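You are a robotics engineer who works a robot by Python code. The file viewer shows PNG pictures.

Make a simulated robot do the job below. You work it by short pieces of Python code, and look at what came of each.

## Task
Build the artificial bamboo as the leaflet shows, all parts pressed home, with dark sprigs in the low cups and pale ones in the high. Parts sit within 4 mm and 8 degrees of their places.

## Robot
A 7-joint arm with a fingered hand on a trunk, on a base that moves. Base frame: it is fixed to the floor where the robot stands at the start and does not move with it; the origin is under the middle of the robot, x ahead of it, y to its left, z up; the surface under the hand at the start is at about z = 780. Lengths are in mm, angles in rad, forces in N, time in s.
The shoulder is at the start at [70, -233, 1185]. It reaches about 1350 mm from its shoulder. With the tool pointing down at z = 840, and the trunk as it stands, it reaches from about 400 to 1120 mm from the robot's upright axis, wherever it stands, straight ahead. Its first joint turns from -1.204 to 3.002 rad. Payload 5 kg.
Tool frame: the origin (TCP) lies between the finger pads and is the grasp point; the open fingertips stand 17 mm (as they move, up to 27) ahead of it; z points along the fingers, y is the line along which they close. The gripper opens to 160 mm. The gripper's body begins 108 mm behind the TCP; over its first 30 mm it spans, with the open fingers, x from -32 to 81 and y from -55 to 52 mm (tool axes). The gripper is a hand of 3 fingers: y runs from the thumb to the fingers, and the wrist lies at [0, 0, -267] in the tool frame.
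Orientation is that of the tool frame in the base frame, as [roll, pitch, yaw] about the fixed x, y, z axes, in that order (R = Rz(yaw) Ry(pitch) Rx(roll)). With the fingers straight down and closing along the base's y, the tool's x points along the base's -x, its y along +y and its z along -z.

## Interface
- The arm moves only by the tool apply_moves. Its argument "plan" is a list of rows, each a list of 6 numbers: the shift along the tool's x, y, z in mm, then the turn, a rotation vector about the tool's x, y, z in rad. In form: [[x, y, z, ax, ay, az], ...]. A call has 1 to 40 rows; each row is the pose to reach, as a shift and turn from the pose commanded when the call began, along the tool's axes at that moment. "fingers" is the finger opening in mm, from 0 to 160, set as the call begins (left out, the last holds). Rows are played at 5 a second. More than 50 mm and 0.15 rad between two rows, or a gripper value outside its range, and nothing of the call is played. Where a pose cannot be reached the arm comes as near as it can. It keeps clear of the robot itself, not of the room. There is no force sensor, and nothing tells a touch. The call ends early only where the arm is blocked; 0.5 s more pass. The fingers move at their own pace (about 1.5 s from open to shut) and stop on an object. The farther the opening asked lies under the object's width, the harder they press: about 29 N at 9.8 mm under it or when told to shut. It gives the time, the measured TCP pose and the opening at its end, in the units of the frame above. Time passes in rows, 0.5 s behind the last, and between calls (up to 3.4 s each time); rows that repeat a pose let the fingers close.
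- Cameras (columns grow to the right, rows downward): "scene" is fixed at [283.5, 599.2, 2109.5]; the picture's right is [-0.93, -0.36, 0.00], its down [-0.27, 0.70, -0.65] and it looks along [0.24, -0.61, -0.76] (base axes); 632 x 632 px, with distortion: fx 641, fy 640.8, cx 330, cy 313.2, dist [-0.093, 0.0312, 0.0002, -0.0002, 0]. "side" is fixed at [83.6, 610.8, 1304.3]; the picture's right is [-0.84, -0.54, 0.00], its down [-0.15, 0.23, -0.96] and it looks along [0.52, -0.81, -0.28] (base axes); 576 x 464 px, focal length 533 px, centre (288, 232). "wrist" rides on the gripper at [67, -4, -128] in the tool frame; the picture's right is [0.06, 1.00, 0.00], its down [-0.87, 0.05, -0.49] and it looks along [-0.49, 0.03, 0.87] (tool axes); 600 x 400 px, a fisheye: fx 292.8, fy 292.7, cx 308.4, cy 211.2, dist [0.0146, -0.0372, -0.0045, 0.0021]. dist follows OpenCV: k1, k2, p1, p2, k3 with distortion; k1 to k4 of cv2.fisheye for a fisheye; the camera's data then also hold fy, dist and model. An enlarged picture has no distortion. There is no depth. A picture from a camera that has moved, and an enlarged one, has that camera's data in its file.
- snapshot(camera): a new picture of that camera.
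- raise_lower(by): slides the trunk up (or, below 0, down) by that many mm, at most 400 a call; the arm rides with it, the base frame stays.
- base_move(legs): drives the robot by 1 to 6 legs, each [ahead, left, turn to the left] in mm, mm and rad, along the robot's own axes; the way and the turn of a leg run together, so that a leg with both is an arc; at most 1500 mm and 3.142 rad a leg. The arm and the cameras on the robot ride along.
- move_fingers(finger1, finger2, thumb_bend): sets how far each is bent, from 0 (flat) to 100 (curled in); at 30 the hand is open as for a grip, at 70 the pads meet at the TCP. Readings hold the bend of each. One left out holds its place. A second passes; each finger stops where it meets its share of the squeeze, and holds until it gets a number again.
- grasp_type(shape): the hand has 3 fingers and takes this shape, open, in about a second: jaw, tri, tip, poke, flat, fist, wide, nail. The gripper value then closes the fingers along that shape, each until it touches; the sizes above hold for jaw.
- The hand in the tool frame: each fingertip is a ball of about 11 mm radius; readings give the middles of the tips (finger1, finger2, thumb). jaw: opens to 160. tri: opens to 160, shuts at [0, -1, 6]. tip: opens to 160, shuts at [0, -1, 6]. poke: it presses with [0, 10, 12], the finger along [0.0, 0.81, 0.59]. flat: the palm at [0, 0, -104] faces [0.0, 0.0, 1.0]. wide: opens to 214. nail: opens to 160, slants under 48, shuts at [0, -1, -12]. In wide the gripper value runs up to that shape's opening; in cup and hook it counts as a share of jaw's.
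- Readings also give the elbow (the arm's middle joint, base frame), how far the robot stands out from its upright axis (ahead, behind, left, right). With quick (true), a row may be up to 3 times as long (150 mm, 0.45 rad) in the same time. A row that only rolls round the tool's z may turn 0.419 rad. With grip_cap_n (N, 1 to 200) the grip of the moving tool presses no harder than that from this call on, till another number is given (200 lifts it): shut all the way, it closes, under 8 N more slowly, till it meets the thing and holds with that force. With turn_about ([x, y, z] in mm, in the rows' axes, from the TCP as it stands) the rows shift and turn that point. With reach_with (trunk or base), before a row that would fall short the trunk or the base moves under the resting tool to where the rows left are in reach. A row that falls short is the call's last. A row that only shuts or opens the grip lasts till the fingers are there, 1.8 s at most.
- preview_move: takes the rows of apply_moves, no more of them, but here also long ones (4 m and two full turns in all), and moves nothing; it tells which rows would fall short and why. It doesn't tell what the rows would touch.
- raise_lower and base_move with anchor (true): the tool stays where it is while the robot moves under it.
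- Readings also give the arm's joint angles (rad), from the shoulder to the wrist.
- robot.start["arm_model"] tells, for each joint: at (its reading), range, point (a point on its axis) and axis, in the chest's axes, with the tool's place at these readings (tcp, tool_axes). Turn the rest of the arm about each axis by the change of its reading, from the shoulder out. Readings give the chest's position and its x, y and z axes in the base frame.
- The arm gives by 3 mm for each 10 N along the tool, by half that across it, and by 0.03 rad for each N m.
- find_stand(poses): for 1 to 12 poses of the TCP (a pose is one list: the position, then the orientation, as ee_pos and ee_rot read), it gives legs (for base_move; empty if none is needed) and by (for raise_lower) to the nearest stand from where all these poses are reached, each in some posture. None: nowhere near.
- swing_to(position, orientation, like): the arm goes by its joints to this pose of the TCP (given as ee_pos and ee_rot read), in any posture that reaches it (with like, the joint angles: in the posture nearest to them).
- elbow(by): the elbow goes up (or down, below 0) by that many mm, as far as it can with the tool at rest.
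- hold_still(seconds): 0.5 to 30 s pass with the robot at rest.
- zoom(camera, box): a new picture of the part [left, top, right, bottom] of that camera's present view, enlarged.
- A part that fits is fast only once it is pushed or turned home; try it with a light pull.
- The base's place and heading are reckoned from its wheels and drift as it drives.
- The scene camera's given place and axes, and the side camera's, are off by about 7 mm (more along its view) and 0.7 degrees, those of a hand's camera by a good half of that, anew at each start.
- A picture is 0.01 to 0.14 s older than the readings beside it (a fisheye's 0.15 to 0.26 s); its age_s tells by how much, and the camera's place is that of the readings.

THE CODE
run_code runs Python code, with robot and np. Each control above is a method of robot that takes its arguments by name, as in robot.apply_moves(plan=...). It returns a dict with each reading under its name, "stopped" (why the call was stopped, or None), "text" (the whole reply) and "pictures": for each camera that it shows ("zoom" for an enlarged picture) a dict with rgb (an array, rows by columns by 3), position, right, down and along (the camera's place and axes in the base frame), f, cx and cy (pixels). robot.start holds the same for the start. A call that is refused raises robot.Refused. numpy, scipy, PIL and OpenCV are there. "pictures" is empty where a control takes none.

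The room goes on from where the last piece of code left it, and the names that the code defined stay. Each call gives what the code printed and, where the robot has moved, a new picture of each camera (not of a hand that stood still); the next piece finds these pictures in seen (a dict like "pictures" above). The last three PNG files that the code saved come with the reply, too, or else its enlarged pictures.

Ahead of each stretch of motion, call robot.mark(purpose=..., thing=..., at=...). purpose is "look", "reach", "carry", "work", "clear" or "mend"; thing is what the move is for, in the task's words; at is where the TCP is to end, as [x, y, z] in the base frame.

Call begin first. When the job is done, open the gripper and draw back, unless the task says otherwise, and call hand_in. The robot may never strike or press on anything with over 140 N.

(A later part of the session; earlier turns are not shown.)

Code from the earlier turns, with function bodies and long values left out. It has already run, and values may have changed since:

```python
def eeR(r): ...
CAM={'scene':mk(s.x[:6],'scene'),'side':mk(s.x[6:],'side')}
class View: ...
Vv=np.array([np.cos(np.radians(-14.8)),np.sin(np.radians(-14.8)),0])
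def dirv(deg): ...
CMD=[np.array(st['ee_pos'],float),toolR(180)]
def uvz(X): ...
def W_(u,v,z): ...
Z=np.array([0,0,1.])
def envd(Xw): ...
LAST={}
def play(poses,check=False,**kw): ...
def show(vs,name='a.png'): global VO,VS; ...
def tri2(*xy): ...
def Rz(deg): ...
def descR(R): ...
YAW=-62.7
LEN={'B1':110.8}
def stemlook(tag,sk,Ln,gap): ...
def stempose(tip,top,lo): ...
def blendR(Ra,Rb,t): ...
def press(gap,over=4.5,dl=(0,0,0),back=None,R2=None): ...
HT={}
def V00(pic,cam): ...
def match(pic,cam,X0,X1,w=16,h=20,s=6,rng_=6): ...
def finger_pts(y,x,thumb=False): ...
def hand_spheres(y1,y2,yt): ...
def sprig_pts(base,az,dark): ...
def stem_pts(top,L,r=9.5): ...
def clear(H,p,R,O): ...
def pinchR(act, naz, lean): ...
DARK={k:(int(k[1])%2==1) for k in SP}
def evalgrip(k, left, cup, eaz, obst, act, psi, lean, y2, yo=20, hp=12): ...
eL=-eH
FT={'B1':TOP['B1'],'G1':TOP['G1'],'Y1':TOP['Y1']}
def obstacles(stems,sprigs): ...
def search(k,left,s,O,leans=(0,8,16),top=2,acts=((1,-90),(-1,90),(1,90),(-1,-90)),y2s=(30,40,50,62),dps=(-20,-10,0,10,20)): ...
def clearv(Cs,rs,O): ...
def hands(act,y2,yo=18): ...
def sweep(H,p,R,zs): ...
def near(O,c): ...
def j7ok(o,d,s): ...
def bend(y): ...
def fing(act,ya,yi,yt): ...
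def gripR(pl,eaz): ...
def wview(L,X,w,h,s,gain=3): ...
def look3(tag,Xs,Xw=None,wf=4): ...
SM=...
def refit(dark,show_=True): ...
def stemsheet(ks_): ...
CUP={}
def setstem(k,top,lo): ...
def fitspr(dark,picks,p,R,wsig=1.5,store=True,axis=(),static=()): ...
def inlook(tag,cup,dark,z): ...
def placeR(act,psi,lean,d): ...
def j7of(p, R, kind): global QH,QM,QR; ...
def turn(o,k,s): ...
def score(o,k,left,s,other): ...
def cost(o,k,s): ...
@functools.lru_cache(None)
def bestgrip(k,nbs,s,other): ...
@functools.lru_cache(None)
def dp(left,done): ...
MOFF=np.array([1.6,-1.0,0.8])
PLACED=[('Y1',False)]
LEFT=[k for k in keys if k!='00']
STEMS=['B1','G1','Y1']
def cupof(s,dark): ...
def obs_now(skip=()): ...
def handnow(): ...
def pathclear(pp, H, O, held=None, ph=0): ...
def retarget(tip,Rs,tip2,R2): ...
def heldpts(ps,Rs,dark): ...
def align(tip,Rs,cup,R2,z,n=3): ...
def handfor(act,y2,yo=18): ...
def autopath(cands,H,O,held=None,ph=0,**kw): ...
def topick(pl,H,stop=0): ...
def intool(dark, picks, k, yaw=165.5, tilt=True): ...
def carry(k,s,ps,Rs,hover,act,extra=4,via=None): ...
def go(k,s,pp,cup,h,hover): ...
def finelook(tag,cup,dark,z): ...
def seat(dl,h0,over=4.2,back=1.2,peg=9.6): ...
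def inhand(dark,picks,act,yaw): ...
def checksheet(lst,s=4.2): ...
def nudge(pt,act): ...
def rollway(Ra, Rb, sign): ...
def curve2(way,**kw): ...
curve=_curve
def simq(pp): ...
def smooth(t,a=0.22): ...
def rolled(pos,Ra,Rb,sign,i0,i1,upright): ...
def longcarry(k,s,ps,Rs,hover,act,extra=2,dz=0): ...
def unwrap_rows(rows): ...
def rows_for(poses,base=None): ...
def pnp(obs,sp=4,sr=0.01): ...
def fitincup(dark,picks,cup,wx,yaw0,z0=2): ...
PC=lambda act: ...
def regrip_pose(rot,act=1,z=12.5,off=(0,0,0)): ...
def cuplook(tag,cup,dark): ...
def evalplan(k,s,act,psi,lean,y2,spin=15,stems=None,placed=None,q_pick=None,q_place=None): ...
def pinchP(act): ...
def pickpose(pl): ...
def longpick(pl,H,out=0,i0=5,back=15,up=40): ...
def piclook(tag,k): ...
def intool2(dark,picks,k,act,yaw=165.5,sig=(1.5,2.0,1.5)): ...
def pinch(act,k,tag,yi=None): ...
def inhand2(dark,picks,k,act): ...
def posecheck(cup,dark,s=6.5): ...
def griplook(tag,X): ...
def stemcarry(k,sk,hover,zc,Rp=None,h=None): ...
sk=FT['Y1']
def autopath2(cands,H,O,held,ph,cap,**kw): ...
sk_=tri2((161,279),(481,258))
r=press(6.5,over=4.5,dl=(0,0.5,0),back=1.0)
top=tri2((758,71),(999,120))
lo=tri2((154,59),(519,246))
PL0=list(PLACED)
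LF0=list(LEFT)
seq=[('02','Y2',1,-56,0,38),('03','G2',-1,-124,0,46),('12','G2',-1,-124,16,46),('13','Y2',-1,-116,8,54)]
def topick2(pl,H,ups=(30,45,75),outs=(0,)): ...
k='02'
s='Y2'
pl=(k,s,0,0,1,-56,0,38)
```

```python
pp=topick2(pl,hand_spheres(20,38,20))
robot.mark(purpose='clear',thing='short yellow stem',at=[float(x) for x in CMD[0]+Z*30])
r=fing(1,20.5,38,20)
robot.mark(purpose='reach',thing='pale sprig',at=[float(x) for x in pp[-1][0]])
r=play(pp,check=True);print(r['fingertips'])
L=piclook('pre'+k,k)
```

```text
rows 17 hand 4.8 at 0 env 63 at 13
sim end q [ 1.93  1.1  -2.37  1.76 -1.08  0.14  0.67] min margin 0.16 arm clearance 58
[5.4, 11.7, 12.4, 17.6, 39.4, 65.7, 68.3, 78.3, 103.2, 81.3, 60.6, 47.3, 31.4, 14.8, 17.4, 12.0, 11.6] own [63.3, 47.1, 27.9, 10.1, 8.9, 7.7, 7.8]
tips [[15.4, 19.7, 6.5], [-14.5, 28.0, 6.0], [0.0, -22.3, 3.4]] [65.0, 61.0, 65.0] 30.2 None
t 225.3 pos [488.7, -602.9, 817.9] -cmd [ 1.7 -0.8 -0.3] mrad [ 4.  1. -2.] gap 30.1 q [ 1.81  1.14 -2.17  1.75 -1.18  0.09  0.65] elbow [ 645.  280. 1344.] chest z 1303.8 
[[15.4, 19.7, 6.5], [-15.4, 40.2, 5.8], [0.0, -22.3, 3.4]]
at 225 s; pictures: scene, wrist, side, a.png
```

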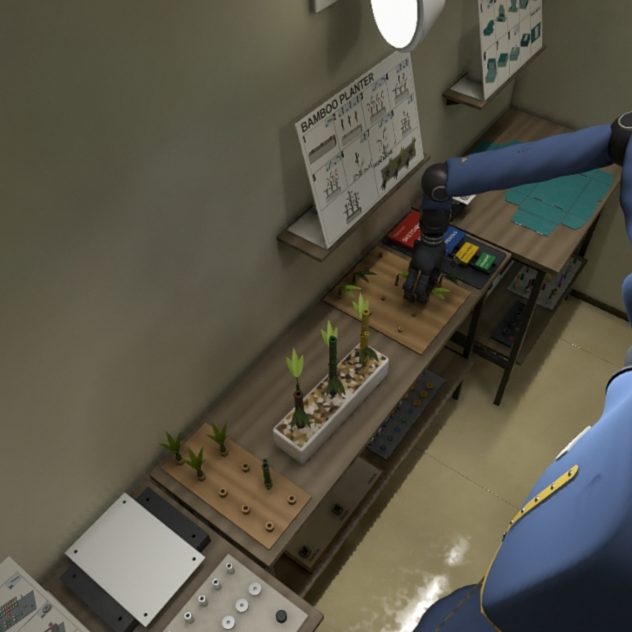

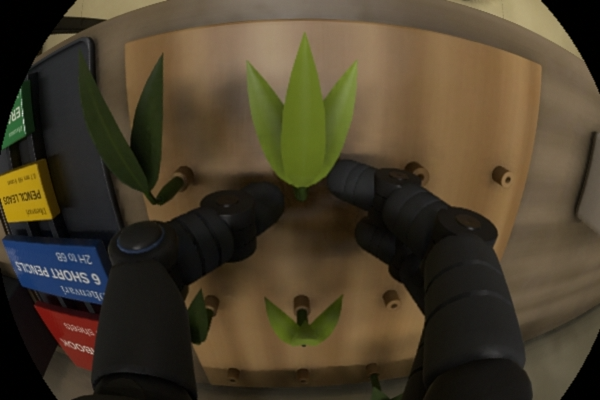

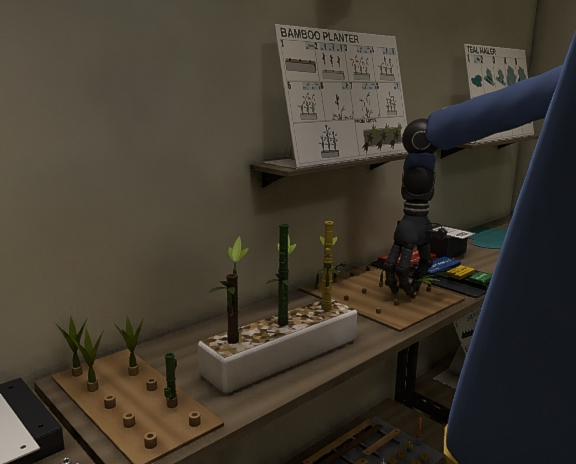

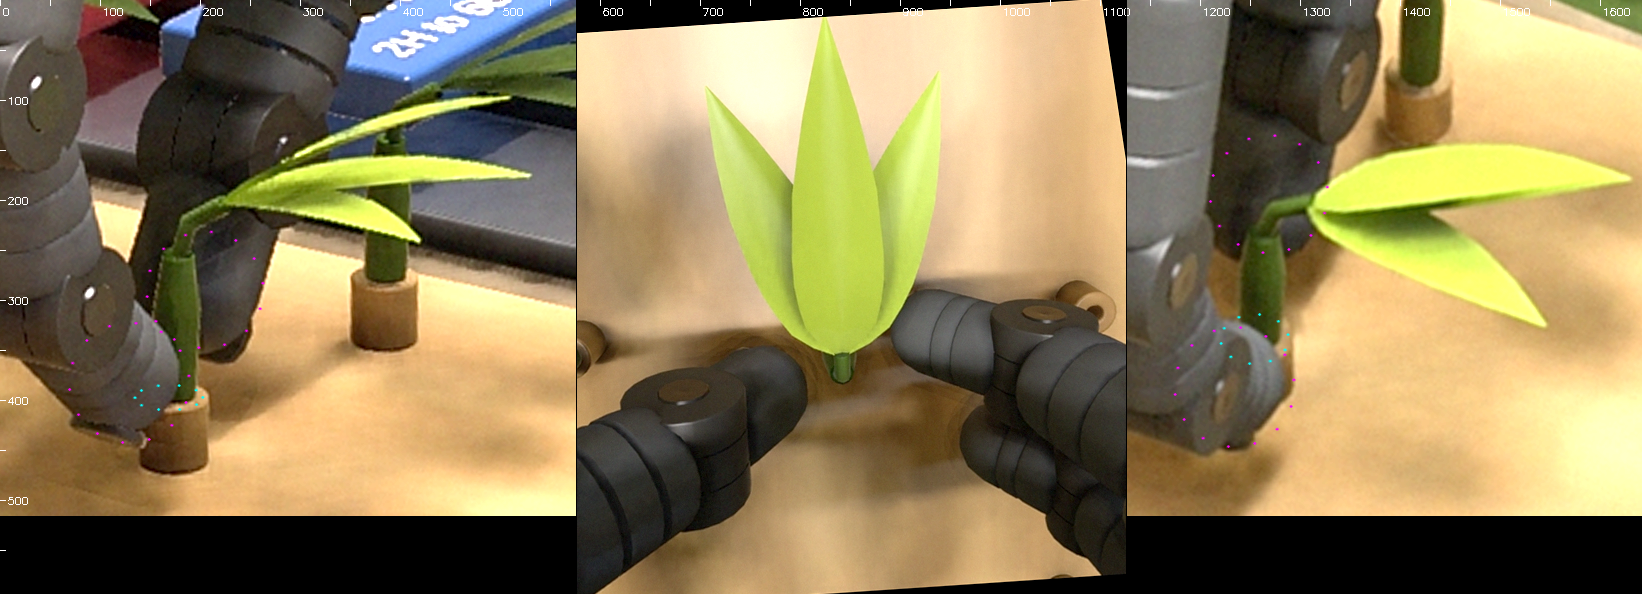

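```python
pt,p_,R_,ho=intool2(0,dict(L=[(420,242),(1547,326),(939,71)],R=[(532,175),(706,86)],M=[(510,97),(1632,180),(825,15)],top=[(179,256),(1264,235)],sh=[(176,399)]),k,1)
```

```text
res [ 0.4 -0.3 -0.5  0.9  0.1 -0.4  1.4  0.6 -0.   0.2  0.8  0.4 -3.2 -1.2 -0.   0.1 -0.3  0.  -0.1  0.1  0.1 -0.9] sprig-HT [-1.3 -0.1  0.2] yaw 165.3 tilt (x,y) deg [-1.3  0.4] hand offset [1.2 1.4 1. ] 
   in tool [ 9.1 -2.9  3.6] world offset from pinch centre [-2.3 -1.8  0.4]
at 225 s; pictures: none, as the robot has not moved
```

```python
def nudge2(pt,act,mean=(-0.2,-0.3,0.3),f=0.55):
    r=LAST['r'];d=eeR(r)@(pt-pinchP(act));err=np.array(r['ee_pos'])-CMD[0];d=d+f*(err-np.array(mean));d[2]*=0.5;print('nudge',d.round(1))
    c=CMD[0].copy();play([(c+d,CMD[1])])
nudge2(pt,1)
L=pinch(1,k,'grip'+k)
```

```text
nudge [-1.2 -2.1  0. ]
t 226.0 pos [486.9, -605.8, 818.3] -cmd [ 1.2 -1.6  0.1] mrad [ 4.  1. -2.] gap 30.1 q [ 1.81  1.15 -2.17  1.75 -1.18  0.09  0.64] elbow [ 645.  278. 1344.] chest z 1303.8 
[[15.2, 10.3, 3.1], [-15.4, 40.2, 5.8], [-0.2, -9.9, 4.8]] [71.0, 56.0, 70.0]
at 227 s; pictures: scene, wrist, side, a.png
```

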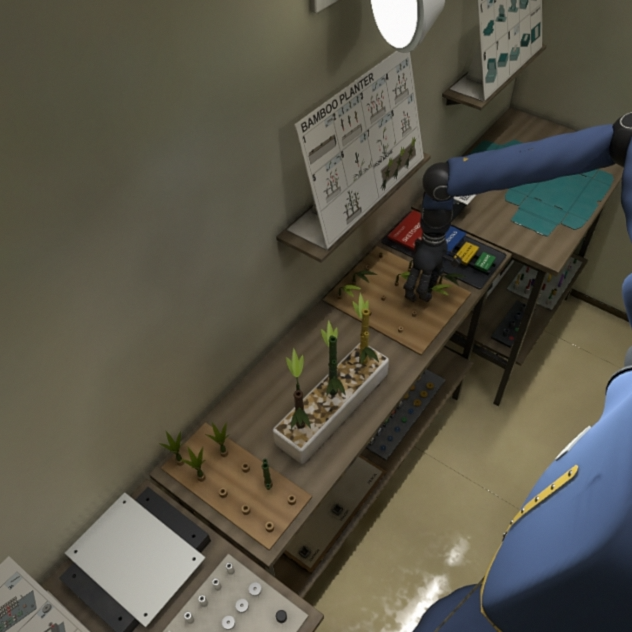

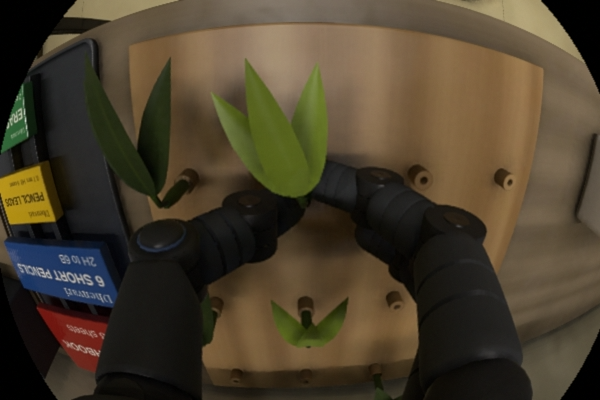

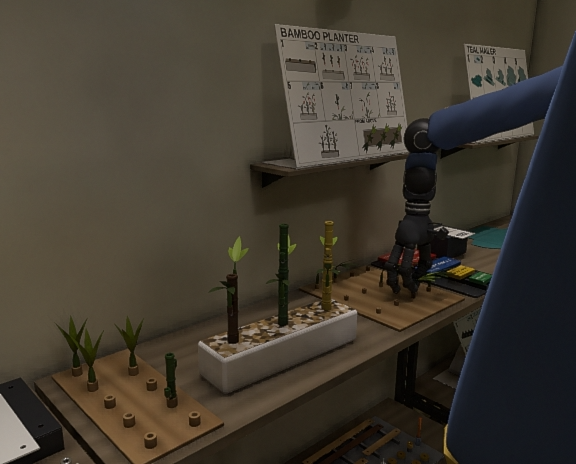

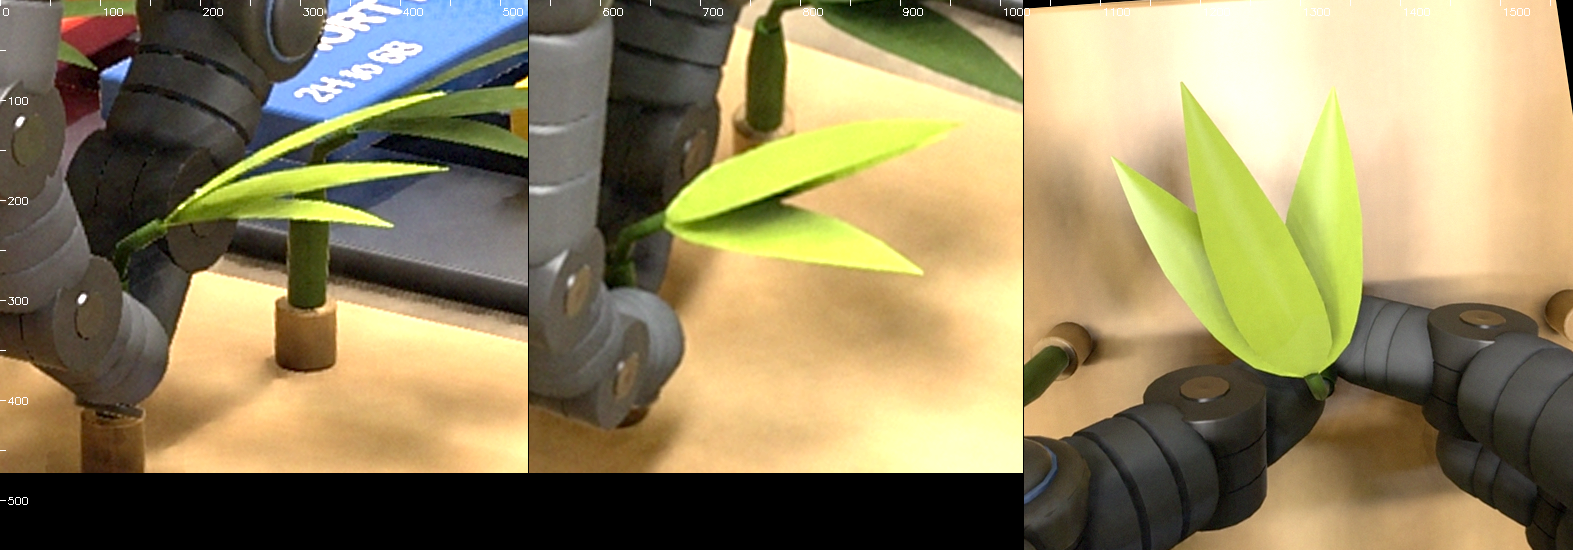

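```python
ps,Rs=inhand2(0,dict(L=[(394,225),(925,273),(1334,86)],R=[(449,169),(1111,156)],M=[(446,93),(963,125),(1182,81)]),k,1)
pp,m,cup,h=carry(k,s,ps,Rs,7,1,extra=4);simq(pp)
print([uvz(p).round().tolist() for p,_ in pp])
```

```text
res [-1.8  0.6 -2.9 -0.1 -0.4 -1.5  0.2 -0.2  0.1  0.5  2.6 -0.8  1.3  0.3  0.4  0.7] sprig-HT [-1.3 -2.7 -0.4] yaw 179.1 tilt (x,y) deg [ 1.  -2.2] hand offset [ 1.1  0.1 -0.2] 
   in tool [ 7.1 -0.8  3.7] world offset from pinch centre [ 0.3 -0.5  0.3]
pinch in tool [ 7.11 -0.76  3.68]
seated: hand 3.7 env 57 axis [-0.02 -0.01 -1.  ]
rows 27 hand 7.4 at 26 env 54 at 25 held 9.6 at 0
sim end q [ 2.06  0.75 -2.01  2.04 -1.35  0.28 -0.7 ] min margin 0.03 arm clearance 58
[[460.0, 624.0, 827.0], [460.0, 624.0, 847.0], [460.0, 624.0, 874.0], [458.0, 623.0, 896.0], [453.0, 621.0, 910.0], [449.0, 620.0, 917.0], [439.0, 616.0, 928.0], [423.0, 610.0, 941.0], [404.0, 603.0, 954.0], [385.0, 596.0, 968.0], [366.0, 589.0, 982.0], [348.0, 582.0, 995.0], [329.0, 575.0, 1009.0], [311.0, 568.0, 1023.0], [292.0, 561.0, 1036.0], [273.0, 554.0, 1050.0], [255.0, 552.0, 1062.0], [237.0, 557.0, 1070.0], [223.0, 566.0, 1075.0], [211.0, 576.0, 1078.0], [203.0, 583.0, 1079.0], [196.0, 588.0, 1080.0], [182.0, 601.0, 1079.0], [165.0, 617.0, 1076.0], [155.0, 626.0, 1066.0], [153.0, 627.0, 1053.0], [153.0, 627.0, 1047.0]]
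at 227 s; pictures: none, as the robot has not moved
```

```python
def sprlook(tag,cup,dark,hover,s=6.6):
    e=dirv(YAW+180*dark);X=cup+Z*(hover+(34 if dark else 42))+e*22;Xw=cup+Z*(hover+38)+e*22
    L=look3(tag,X,Xw,2.2)
    vs=[View(L['side'],CAM['side'],X,62,90 if dark else 116,s,gain=3),View(L['scene'],CAM['scene'],X,62,90 if dark else 116,s,gain=3),wview(L,Xw,118,124,6,2.8)]
    for v in vs: v.circ(cup,5,(255,0,255),n=12)
    show(vs);return L
L=go(k,s,pp,cup,h,7)
```

```text
t 233.0 pos [566.3, -307.3, 1046.3] -cmd [-1.2  0.8 -0.9] mrad [ 7. -1. -1.] gap 9.9 q [ 2.14  0.72 -2.11  2.06 -1.26  0.3  -0.67] elbow [ 497.  404. 1527.] chest z 1306.4 
[[15.2, 10.3, 3.1], [-15.4, 40.2, 5.8], [-0.2, -9.9, 4.8]]
at 233 s; pictures: scene, wrist, side, a.png
```

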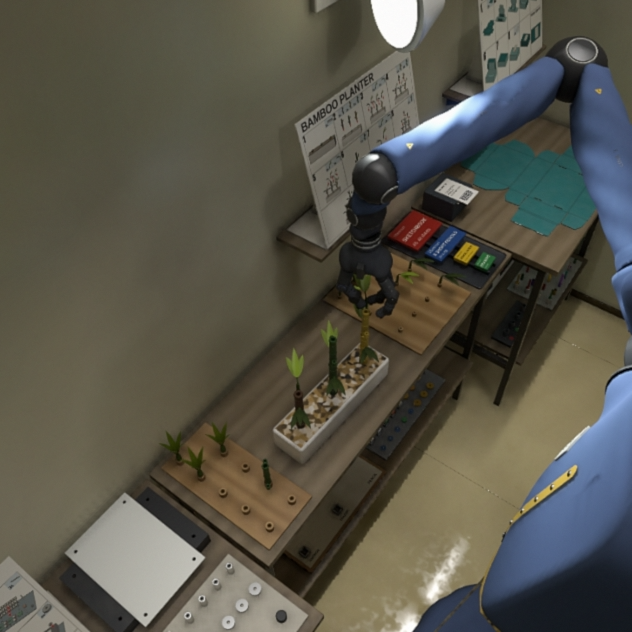

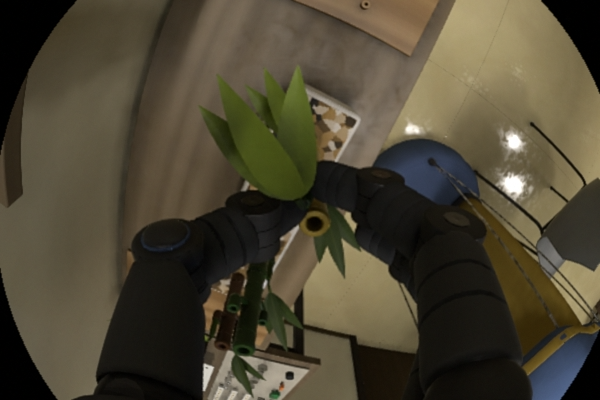

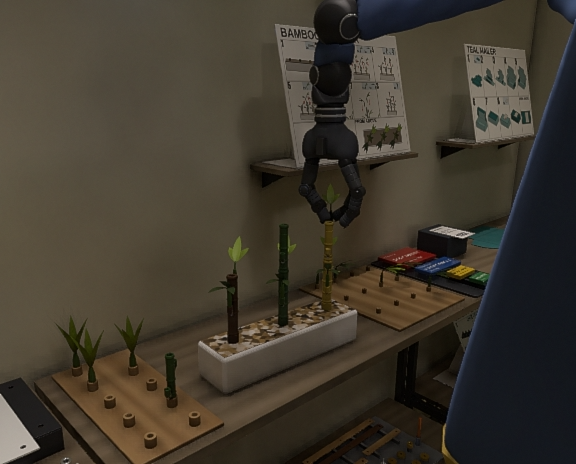

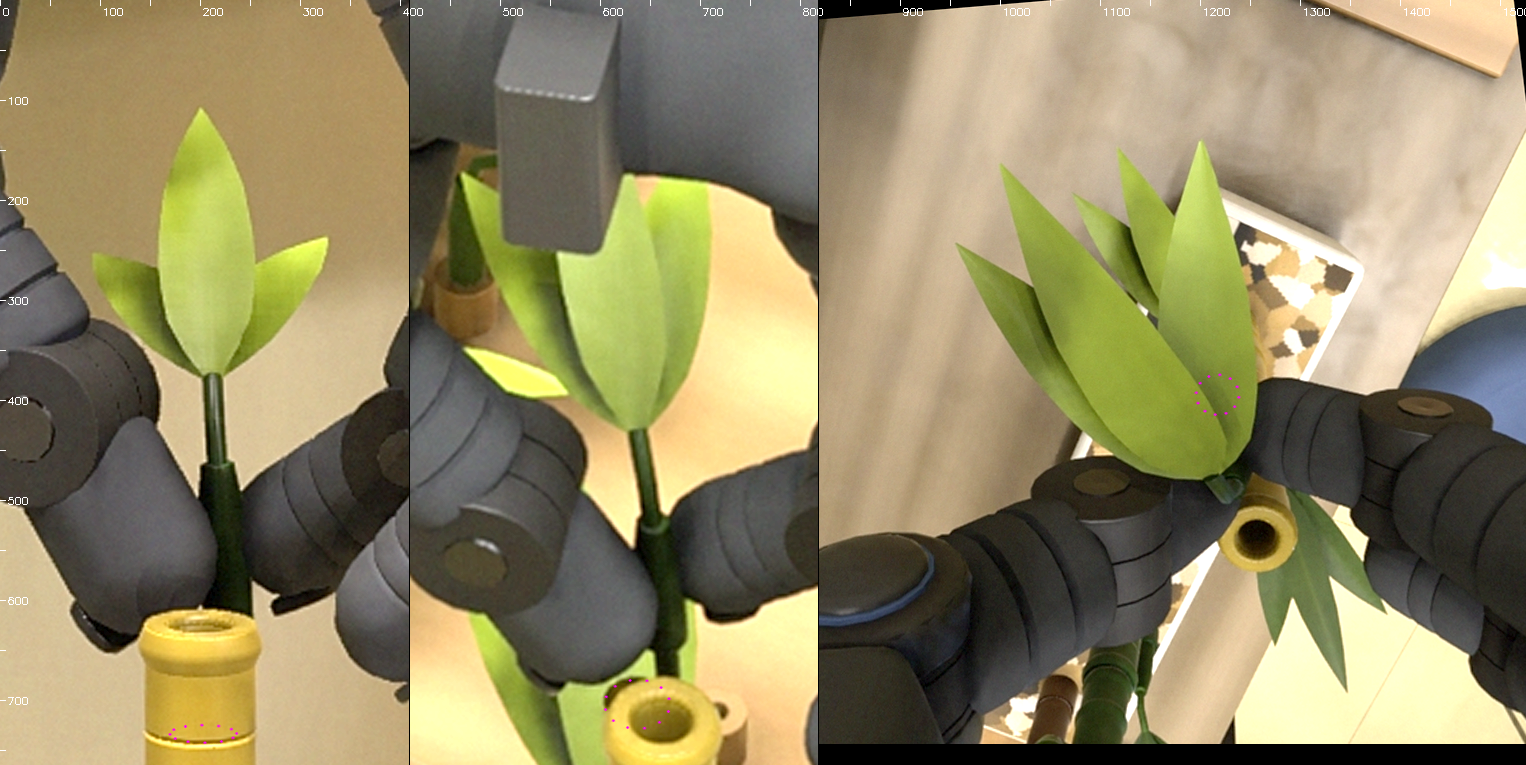

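```python
p2,R2=fitspr(0,dict(L=[(327,237),(1201,141)],R=[(93,254),(462,173),(956,243)],M=[(201,108),(1001,163)],top=[(217,466),(655,523)],sh=[(667,632)]),cup+Z*7-SM[0]['tip'],Rz(YAW+3),wsig=2,static=[(FT['Y2'],(1258,537))])
tip=p2+R2@SM[0]['tip'];print(tip-cup);print(tri2((201,623),(662,719)),FT['Y2'])
h2,R2h=retarget(tip,R2,cup-Z*9.8,Rz(YAW));O=obs_now([]);print('seated clearance',clear(handnow(),h2+MOFF,R2h,O),clear(handnow(),h2+MOFF+Z*8,R2h,O),(envd(h2+handnow()[:,:3]@R2h.T)-handnow()[:,3]).min());simq([(h2,R2h)]*3)
```

```text
res {} wrist shift [ 0.6 -2.8  1.6]
   tip [ 565.58 -317.57 1022.74] +- [0.29 0.47 0.34] yaw -62.5 tilt (x,y) deg [3.9 2. ]
[-4.9  -1.43  6.84]
   tri [ 559.66 -294.99 1039.18] res mm [0.08, 0.08]
[ 559.66 -294.99 1039.18] [ 559.7 -294.7 1039.5]
seated clearance 2.542091021935594 8.13648625816138 55.7884016559597
sim end q [ 2.11  0.77 -2.12  2.08 -1.21  0.23 -0.67] min margin 0.26 arm clearance 122
at 233 s; pictures: none, as the robot has not moved
```

```python
FT['Y2']=np.array([559.66,-294.9,1039.3]);setstem('Y2',FT['Y2'],CUP['Y2',True]);cup=cupof('Y2',0)
def errfix(f=0.55,mean=(-0.2,-0.3,0.3)): return -f*(np.array(LAST['r']['ee_pos'])-CMD[0]-np.array(mean))
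play(align(tip+errfix(),R2,cup,Rz(YAW),2.8,3))
def finelook2(tag,cup,dark,z):
    e=dirv(YAW+180*dark);X=cup+Z*(z+(30 if dark else 38))+e*18;L=look3(tag,X,cup+Z*(z+38)+e*22,2.2);p=cup+Z*z-SM[dark]['tip']
    vs=[View(L['side'],CAM['side'],X,54,86 if dark else 104,8,gain=3.5),View(L['scene'],CAM['scene'],X,54,86 if dark else 104,8,gain=3.5),wview(L,cup+Z*(z+38)+e*22,104,124,6.5,3.2)]
    for v in vs[:2]: v.circ(cup,5,(255,0,255),n=10).circ(cup+Z*z,2,(255,0,0),n=8).circ(p,3.75,(255,0,0),n=10).circ(p+SM[dark]['top'],2.5,(255,0,0),n=8).dots(np.array([p+Rz(YAW+180*dark)@SM[dark][n_] for n_ in 'LRM']),(255,0,0),1.3)
    show(vs);return L
L=finelook2('fine'+k,cup,0,2.8)
```

```text
Y2 yaw -63.6 r 23.9 dz 47.3
t 234.0 pos [569.2, -307.4, 1043.2] -cmd [-0.8 -0.2  0.4] mrad [-3.  0.  2.] gap 9.9 q [ 2.14  0.76 -2.12  2.09 -1.22  0.25 -0.66] elbow [ 512.  395. 1522.] chest z 1306.6
at 234 s; pictures: scene, wrist, side, a.png
```

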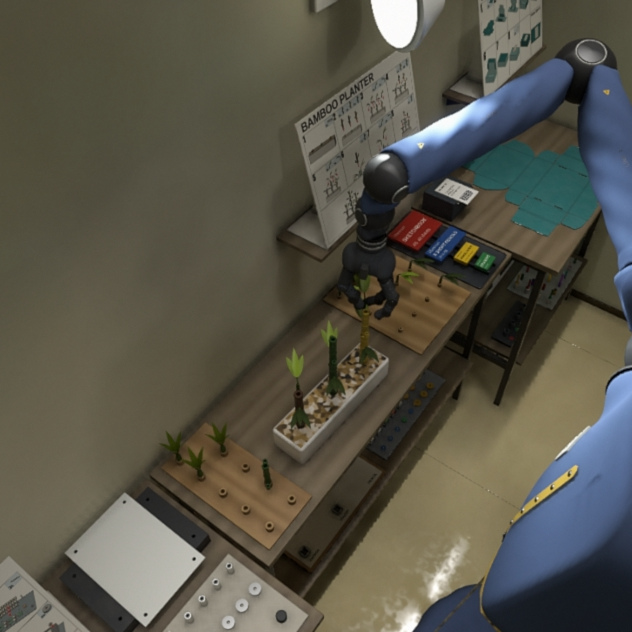

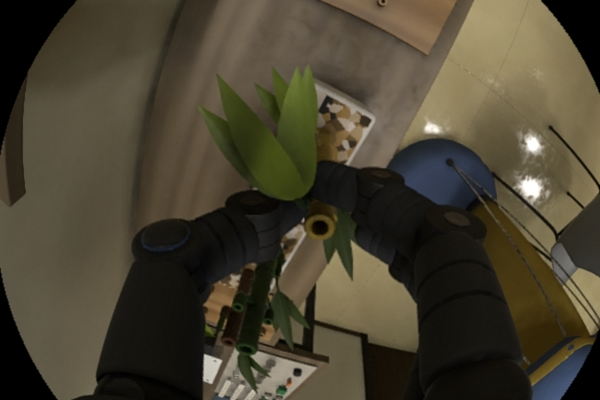

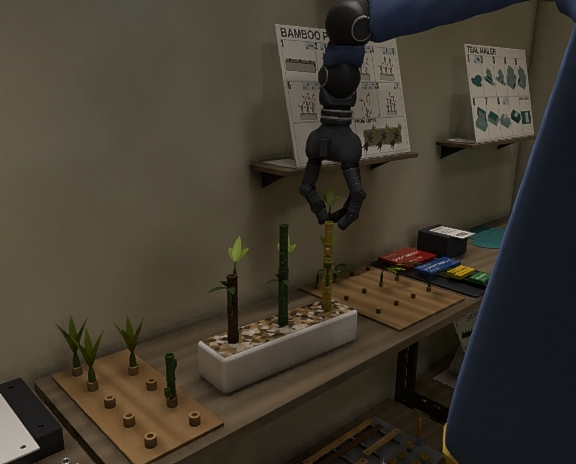

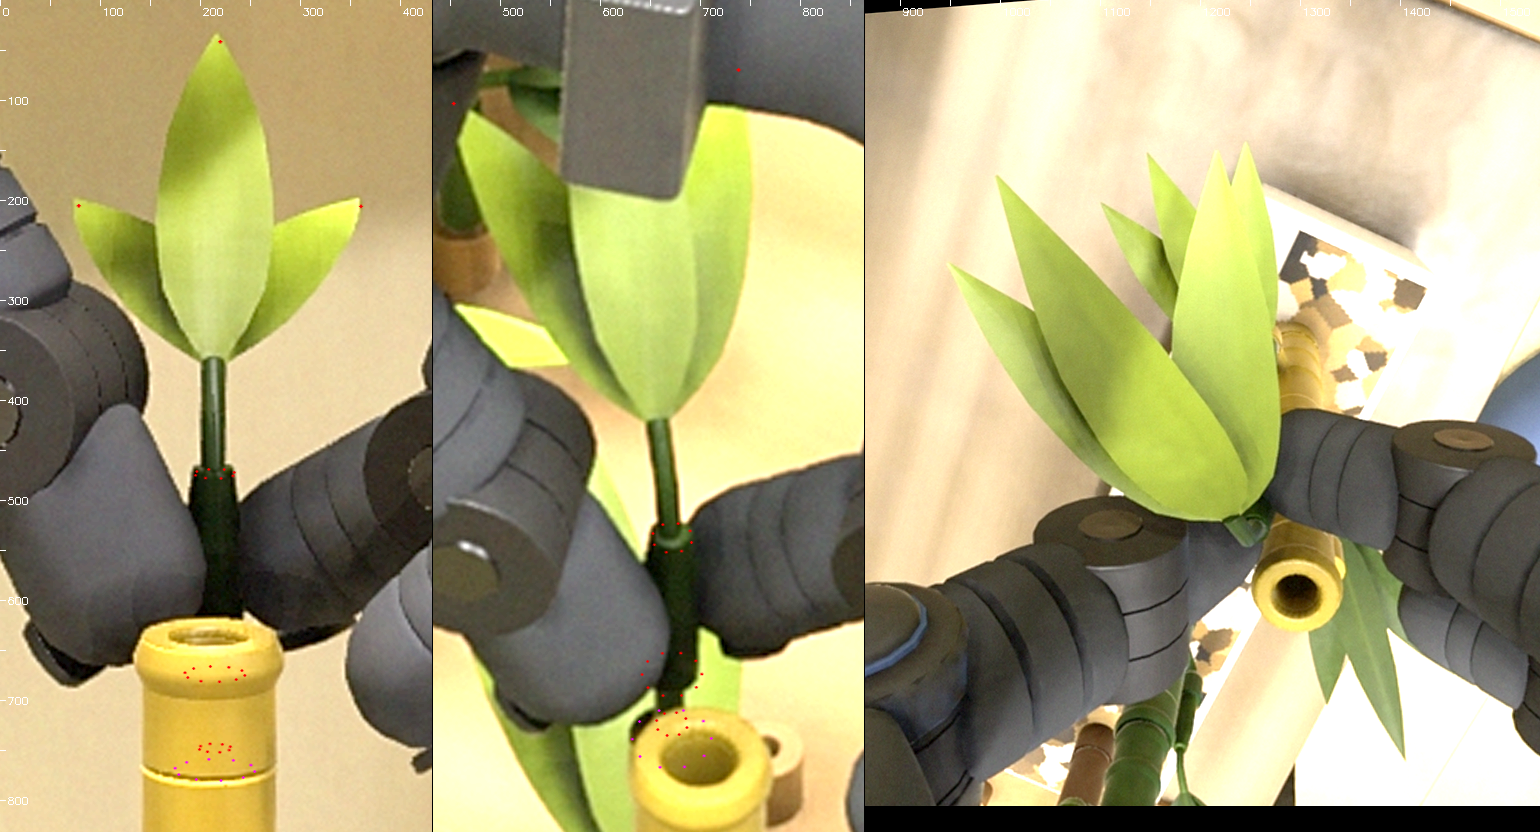

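```python
p2,R2=fitspr(0,dict(L=[(359,198),(1217,150)],R=[(73,199),(947,262)],M=[(216,33),(996,175)],top=[(213,468),(671,535)],sh=[(669,671)]),cup+Z*3-SM[0]['tip'],Rz(YAW),wsig=2,static=[(FT['Y2'],(1297,596))])
tip=p2+R2@SM[0]['tip'];print(tip-cup, errfix())
```

```text
res {} wrist shift [ 0.6 -2.1  1. ]
   tip [ 570.39 -316.25 1019.22] +- [0.29 0.43 0.3 ] yaw -62.6 tilt (x,y) deg [-0.   0.4]
[0.07 0.14 3.52] [ 0.36 -0.05 -0.08]
at 234 s; pictures: none, as the robot has not moved
```

```python
robot.mark(purpose='work',thing='pale sprig',at=[float(x) for x in CMD[0]-Z*13])
r=seat((-0.35,-0.1),3.3,over=4.4,back=1.4)
L=finelook2('pr'+k,cup,0,-9.7)
```

```text
t 236.7 pos [569.3, -306.8, 1030.6] -cmd [-0.4  0.5 -0.7] mrad [-3.  0.  2.] gap 10.0 q [ 2.12  0.77 -2.12  2.1  -1.21  0.23 -0.66] elbow [ 512.  399. 1513.] chest z 1306.4 
[[15.2, 10.3, 3.1], [-15.4, 40.2, 5.8], [-0.2, -9.9, 4.8]]
at 237 s; pictures: scene, wrist, side, a.png
```

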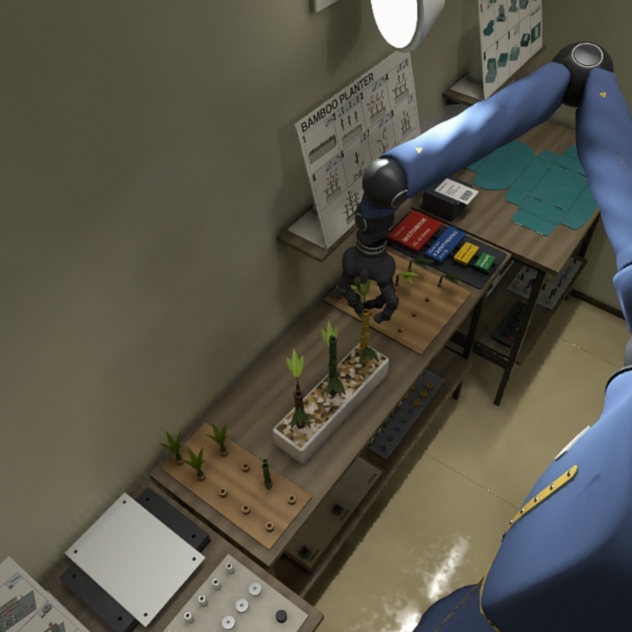

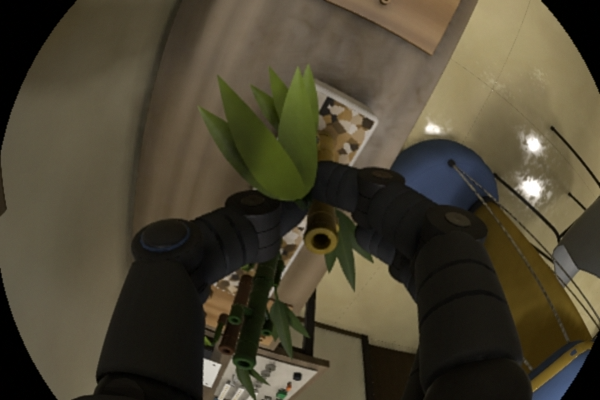

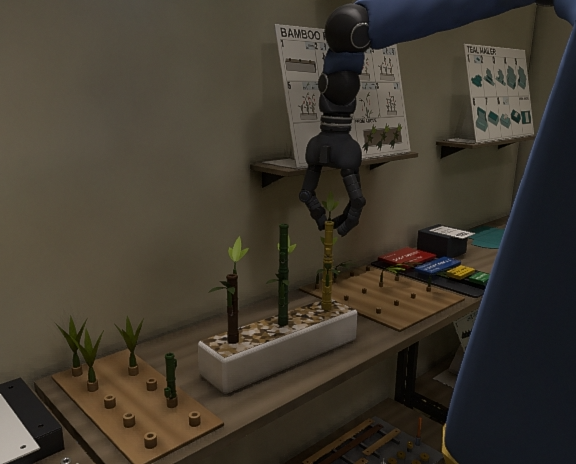

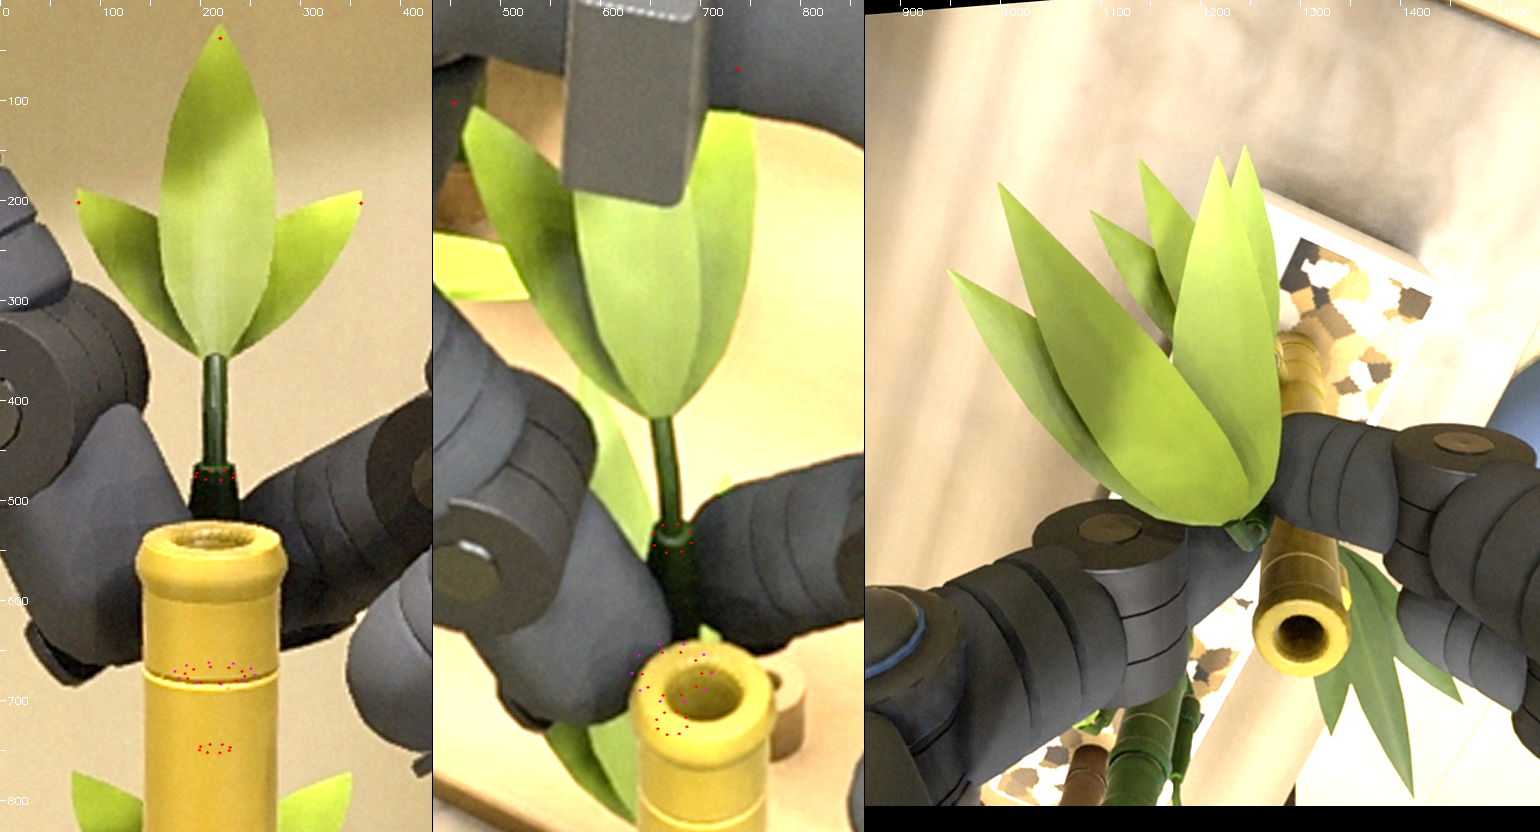

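```python
PLACED.append(('Y2',0));O=obs_now([])
for y in((46,20,20),(46,28,20),(46,34,20),(46,40,20),(20,40,20)): print(y,[round(clear(hand_spheres(*y),CMD[0]+MOFF+Z*z,CMD[1],O),1) for z in(0,10,20,30,40,50,60,70)])
k='03';s='G2';act=-1;pl=(k,s,0,0,-1,-124,0,46)
HT['03']=HT['03']+[-0.7,-2,0]
pp=topick2(pl,hand_spheres(46,30,20),ups=(45,60,75),outs=(np.zeros(3),eL*15))
```

```text
(46, 20, 20) [-8.4, -8.3, -2.4, 6.3, 15.7, 21.6, 28.7, 35.5]
(46, 28, 20) [-0.5, -0.5, 3.2, 10.1, 16.0, 21.6, 28.7, 35.5]
(46, 34, 20) [5.5, 5.5, 8.2, 13.7, 16.0, 21.6, 28.7, 35.5]
(46, 40, 20) [10.3, 10.3, 12.4, 13.7, 16.0, 21.6, 28.7, 35.5]
(20, 40, 20) [6.3, 6.3, 7.3, 10.2, 13.0, 18.1, 24.9, 32.1]
rows 27 hand 2.3 at 0 env 51 at 0
sim end q [ 1.92  1.24 -2.32  1.73 -1.08  0.08  0.4 ] min margin 0.1 arm clearance 93
[3.0, 13.8, 18.2, 17.0, 15.0, 22.8, 33.3, 52.5, 72.8, 89.4, 102.7, 112.8, 119.9, 135.0, 148.7, 149.6, 151.3, 120.2, 99.8, 77.7, 62.8, 49.0, 32.1, 21.3, 23.3, 23.4, 22.1] own [53.3, 43.6, 26.8, 9.2, 9.3, 8.1, 8.2]
at 237 s; pictures: none, as the robot has not moved
```

```python
robot.mark(purpose='clear',thing='pale sprig',at=[float(x) for x in CMD[0]+Z*45])
r=fing(-1,33,46,19)
posecheck(cup,0)
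pp=topick2(pl,hand_spheres(46,34,20),ups=(45,60,75),outs=(np.zeros(3),))
```

```text
tips [[15.0, 32.1, 6.3], [-14.7, 35.0, 6.0], [0.4, -19.8, 5.2]] [59.0, 58.0, 66.0] 39.3 None
rows 27 hand 5.5 at 0 env 49 at 1
sim end q [ 1.91  1.24 -2.31  1.73 -1.09  0.07  0.4 ] min margin 0.13 arm clearance 93
[5.5, 13.8, 17.2, 16.6, 14.2, 9.3, 7.0, 13.4, 25.9, 37.7, 47.7, 56.3, 61.4, 69.2, 81.8, 97.2, 113.5, 110.8, 90.5, 74.5, 60.4, 52.2, 35.8, 23.0, 23.5, 23.3, 21.8] own [57.4, 45.2, 27.9, 9.8, 9.4, 8.1, 8.2]
at 238 s; pictures: scene, wrist, side, a.png
```

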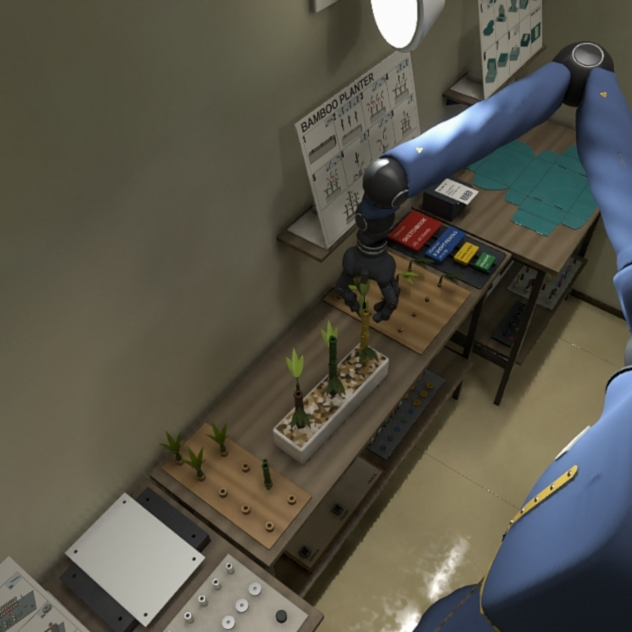

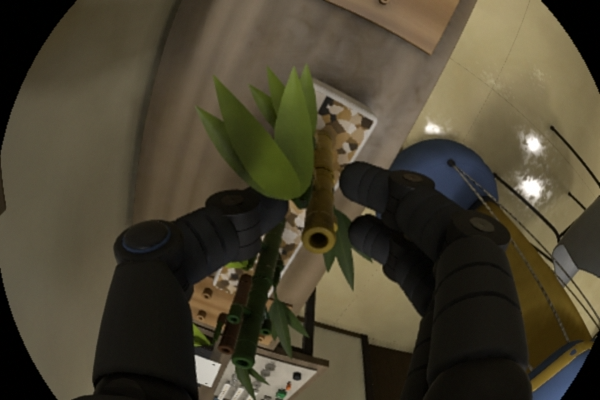

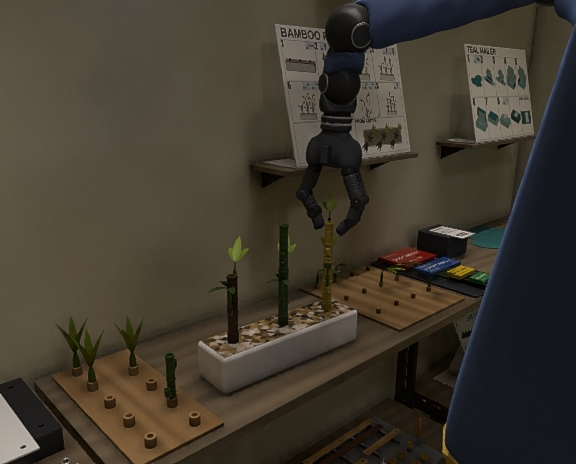

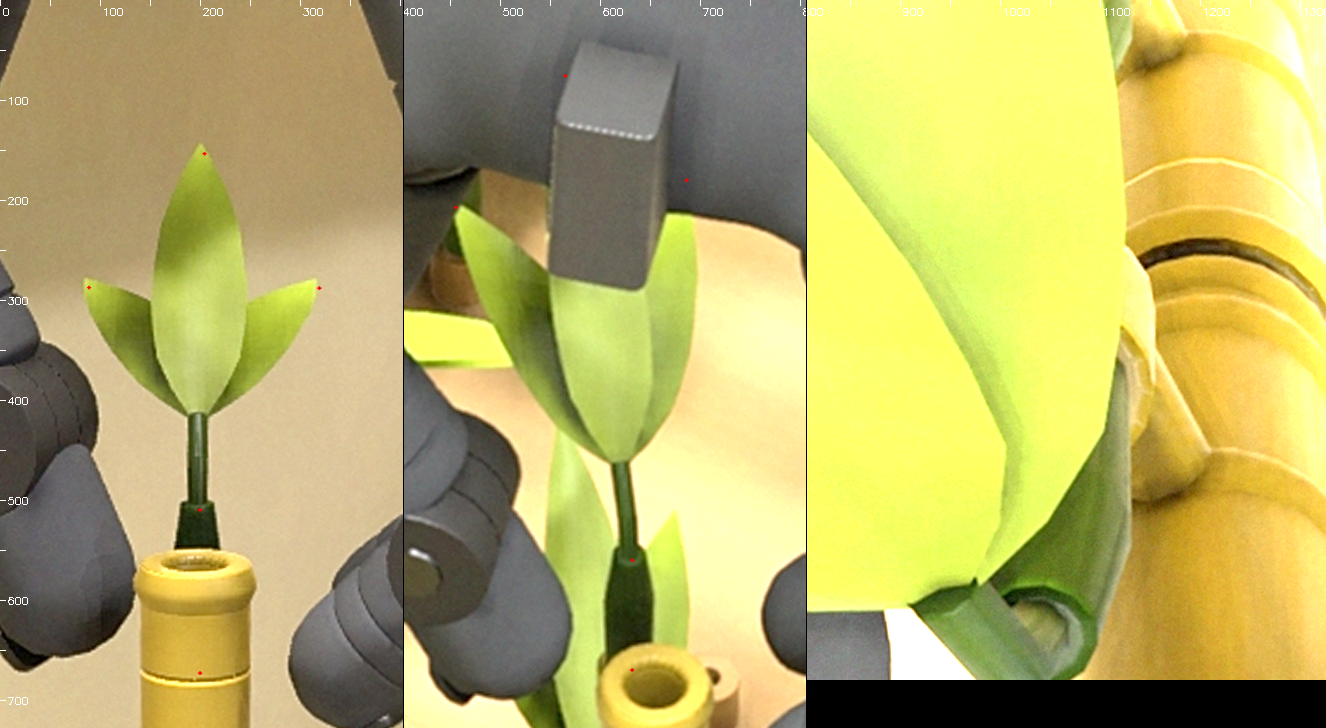

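```python
def pathscore(pp,H,O,held=None,i0=2,i1=3,ph=4):
    full=[];prev=(CMD[0],CMD[1])
    for p,R in pp: full+=[((prev[0]+p)/2,blendR(prev[1],R,.5)),(p,R)];prev=(p,R)
    mid=full[2*i0:len(full)-2*i1];a=min(clear(H,p+MOFF,R,O) for p,R in mid);e=min((envd(p+H[:,:3]@R.T)-H[:,3]).min() for p,R in full)
    m=min(a,e/2)
    if held is not None: m=min(m,min(clear(held,p+MOFF,R,O) for p,R in full[2*i0:len(full)-2*ph]))
    return m
def autopath2(cands,H,O,held,ph,cap,**kw):
    best=None
    for way,rad in cands:
        pp=curve(way,rad=rad,wmax=0.145,**kw)
        if len(pp)>40 or (best is not None and cap*1.5-len(pp)<=best[0]): continue
        sc=min(pathscore(pp,H,O,held,ph=max(ph,1)),cap)*1.5-len(pp)
        if best is None or sc>best[0]: best=(sc,pp)
    return best[1],pathclear(best[1],H,O,held,ph)
def topick2(pl,H,ups=(30,45,75),outs=(0,),cap=13):
    g,Rg=pickpose(pl);c=CMD[0].copy();R=CMD[1];cands=[];cu=uvz(c);gu=uvz(g);row=int(pl[0][0]);O=obs_now([pl[0]])
    own=np.vstack(sprig_pts(HT[pl[0]],165,DARK[pl[0]]));ap=g+Z*(45 if row==2 else 60)-Vv*(0,0,9)[row]
    for up in ups:
      for out in outs:
        a=c+Z*up+np.asarray(out)
        for um in(215,260):
            for vm in(500,540,590):
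                for dz_ in(0,-25):
                    ap2=ap+Z*38-Vv*(8,25,75)[row]
                    way=[(a,R),(W_(max(cu[0]+60,um),vm,a[2]+dz_),blendR(R,Rg,0.55)),(ap2,Rg),(ap,Rg),(g,Rg)];cands.append((way,[min(30,up*0.6),70,30,18]))
    pp,m=autopath2(cands,H,O,None,0,cap,v0=4,vend=3);simq(pp)
    print([round(clear(H,p+MOFF,R_,O),1) for p,R_ in pp],'own',[round(clear(H,p+MOFF,R_,own),1) for p,R_ in pp[-7:]]);return pp
pp=topick2(pl,hand_spheres(46,34,20),ups=(45,60,75),outs=(np.zeros(3),))
assert pathscore(pp,hand_spheres(46,34,20),obs_now([k]))>8
robot.mark(purpose='reach',thing='dark sprig',at=[float(x) for x in pp[-1][0]])
r=play(pp,check=True);print(r['fingertips'])
L=piclook('pre'+k,k)
```

```text
rows 28 hand 5.5 at 0 env 49 at 1
sim end q [ 1.91  1.24 -2.31  1.73 -1.09  0.07  0.4 ] min margin 0.13 arm clearance 93
[5.5, 13.8, 18.6, 19.8, 19.4, 18.5, 20.3, 28.9, 38.1, 47.0, 55.2, 62.0, 66.7, 77.4, 95.0, 107.4, 114.2, 126.8, 111.9, 92.3, 74.9, 61.3, 52.1, 35.8, 23.0, 23.5, 23.3, 21.8] own [54.7, 44.5, 28.0, 9.7, 9.3, 8.1, 8.2]
t 244.0 pos [455.0, -666.6, 817.4] -cmd [ 0.9 -0.8 -0.8] mrad [ 1.  2. -2.] gap 52.4 q [ 1.86  1.27 -2.2   1.75 -1.15  0.05  0.4 ] elbow [ 671.  220. 1334.] chest z 1299.9 
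[[15.1, 46.1, 6.4], [-14.7, 35.0, 6.0], [0.8, -19.5, 5.0]]
at 244 s; pictures: scene, wrist, side, a.png
```

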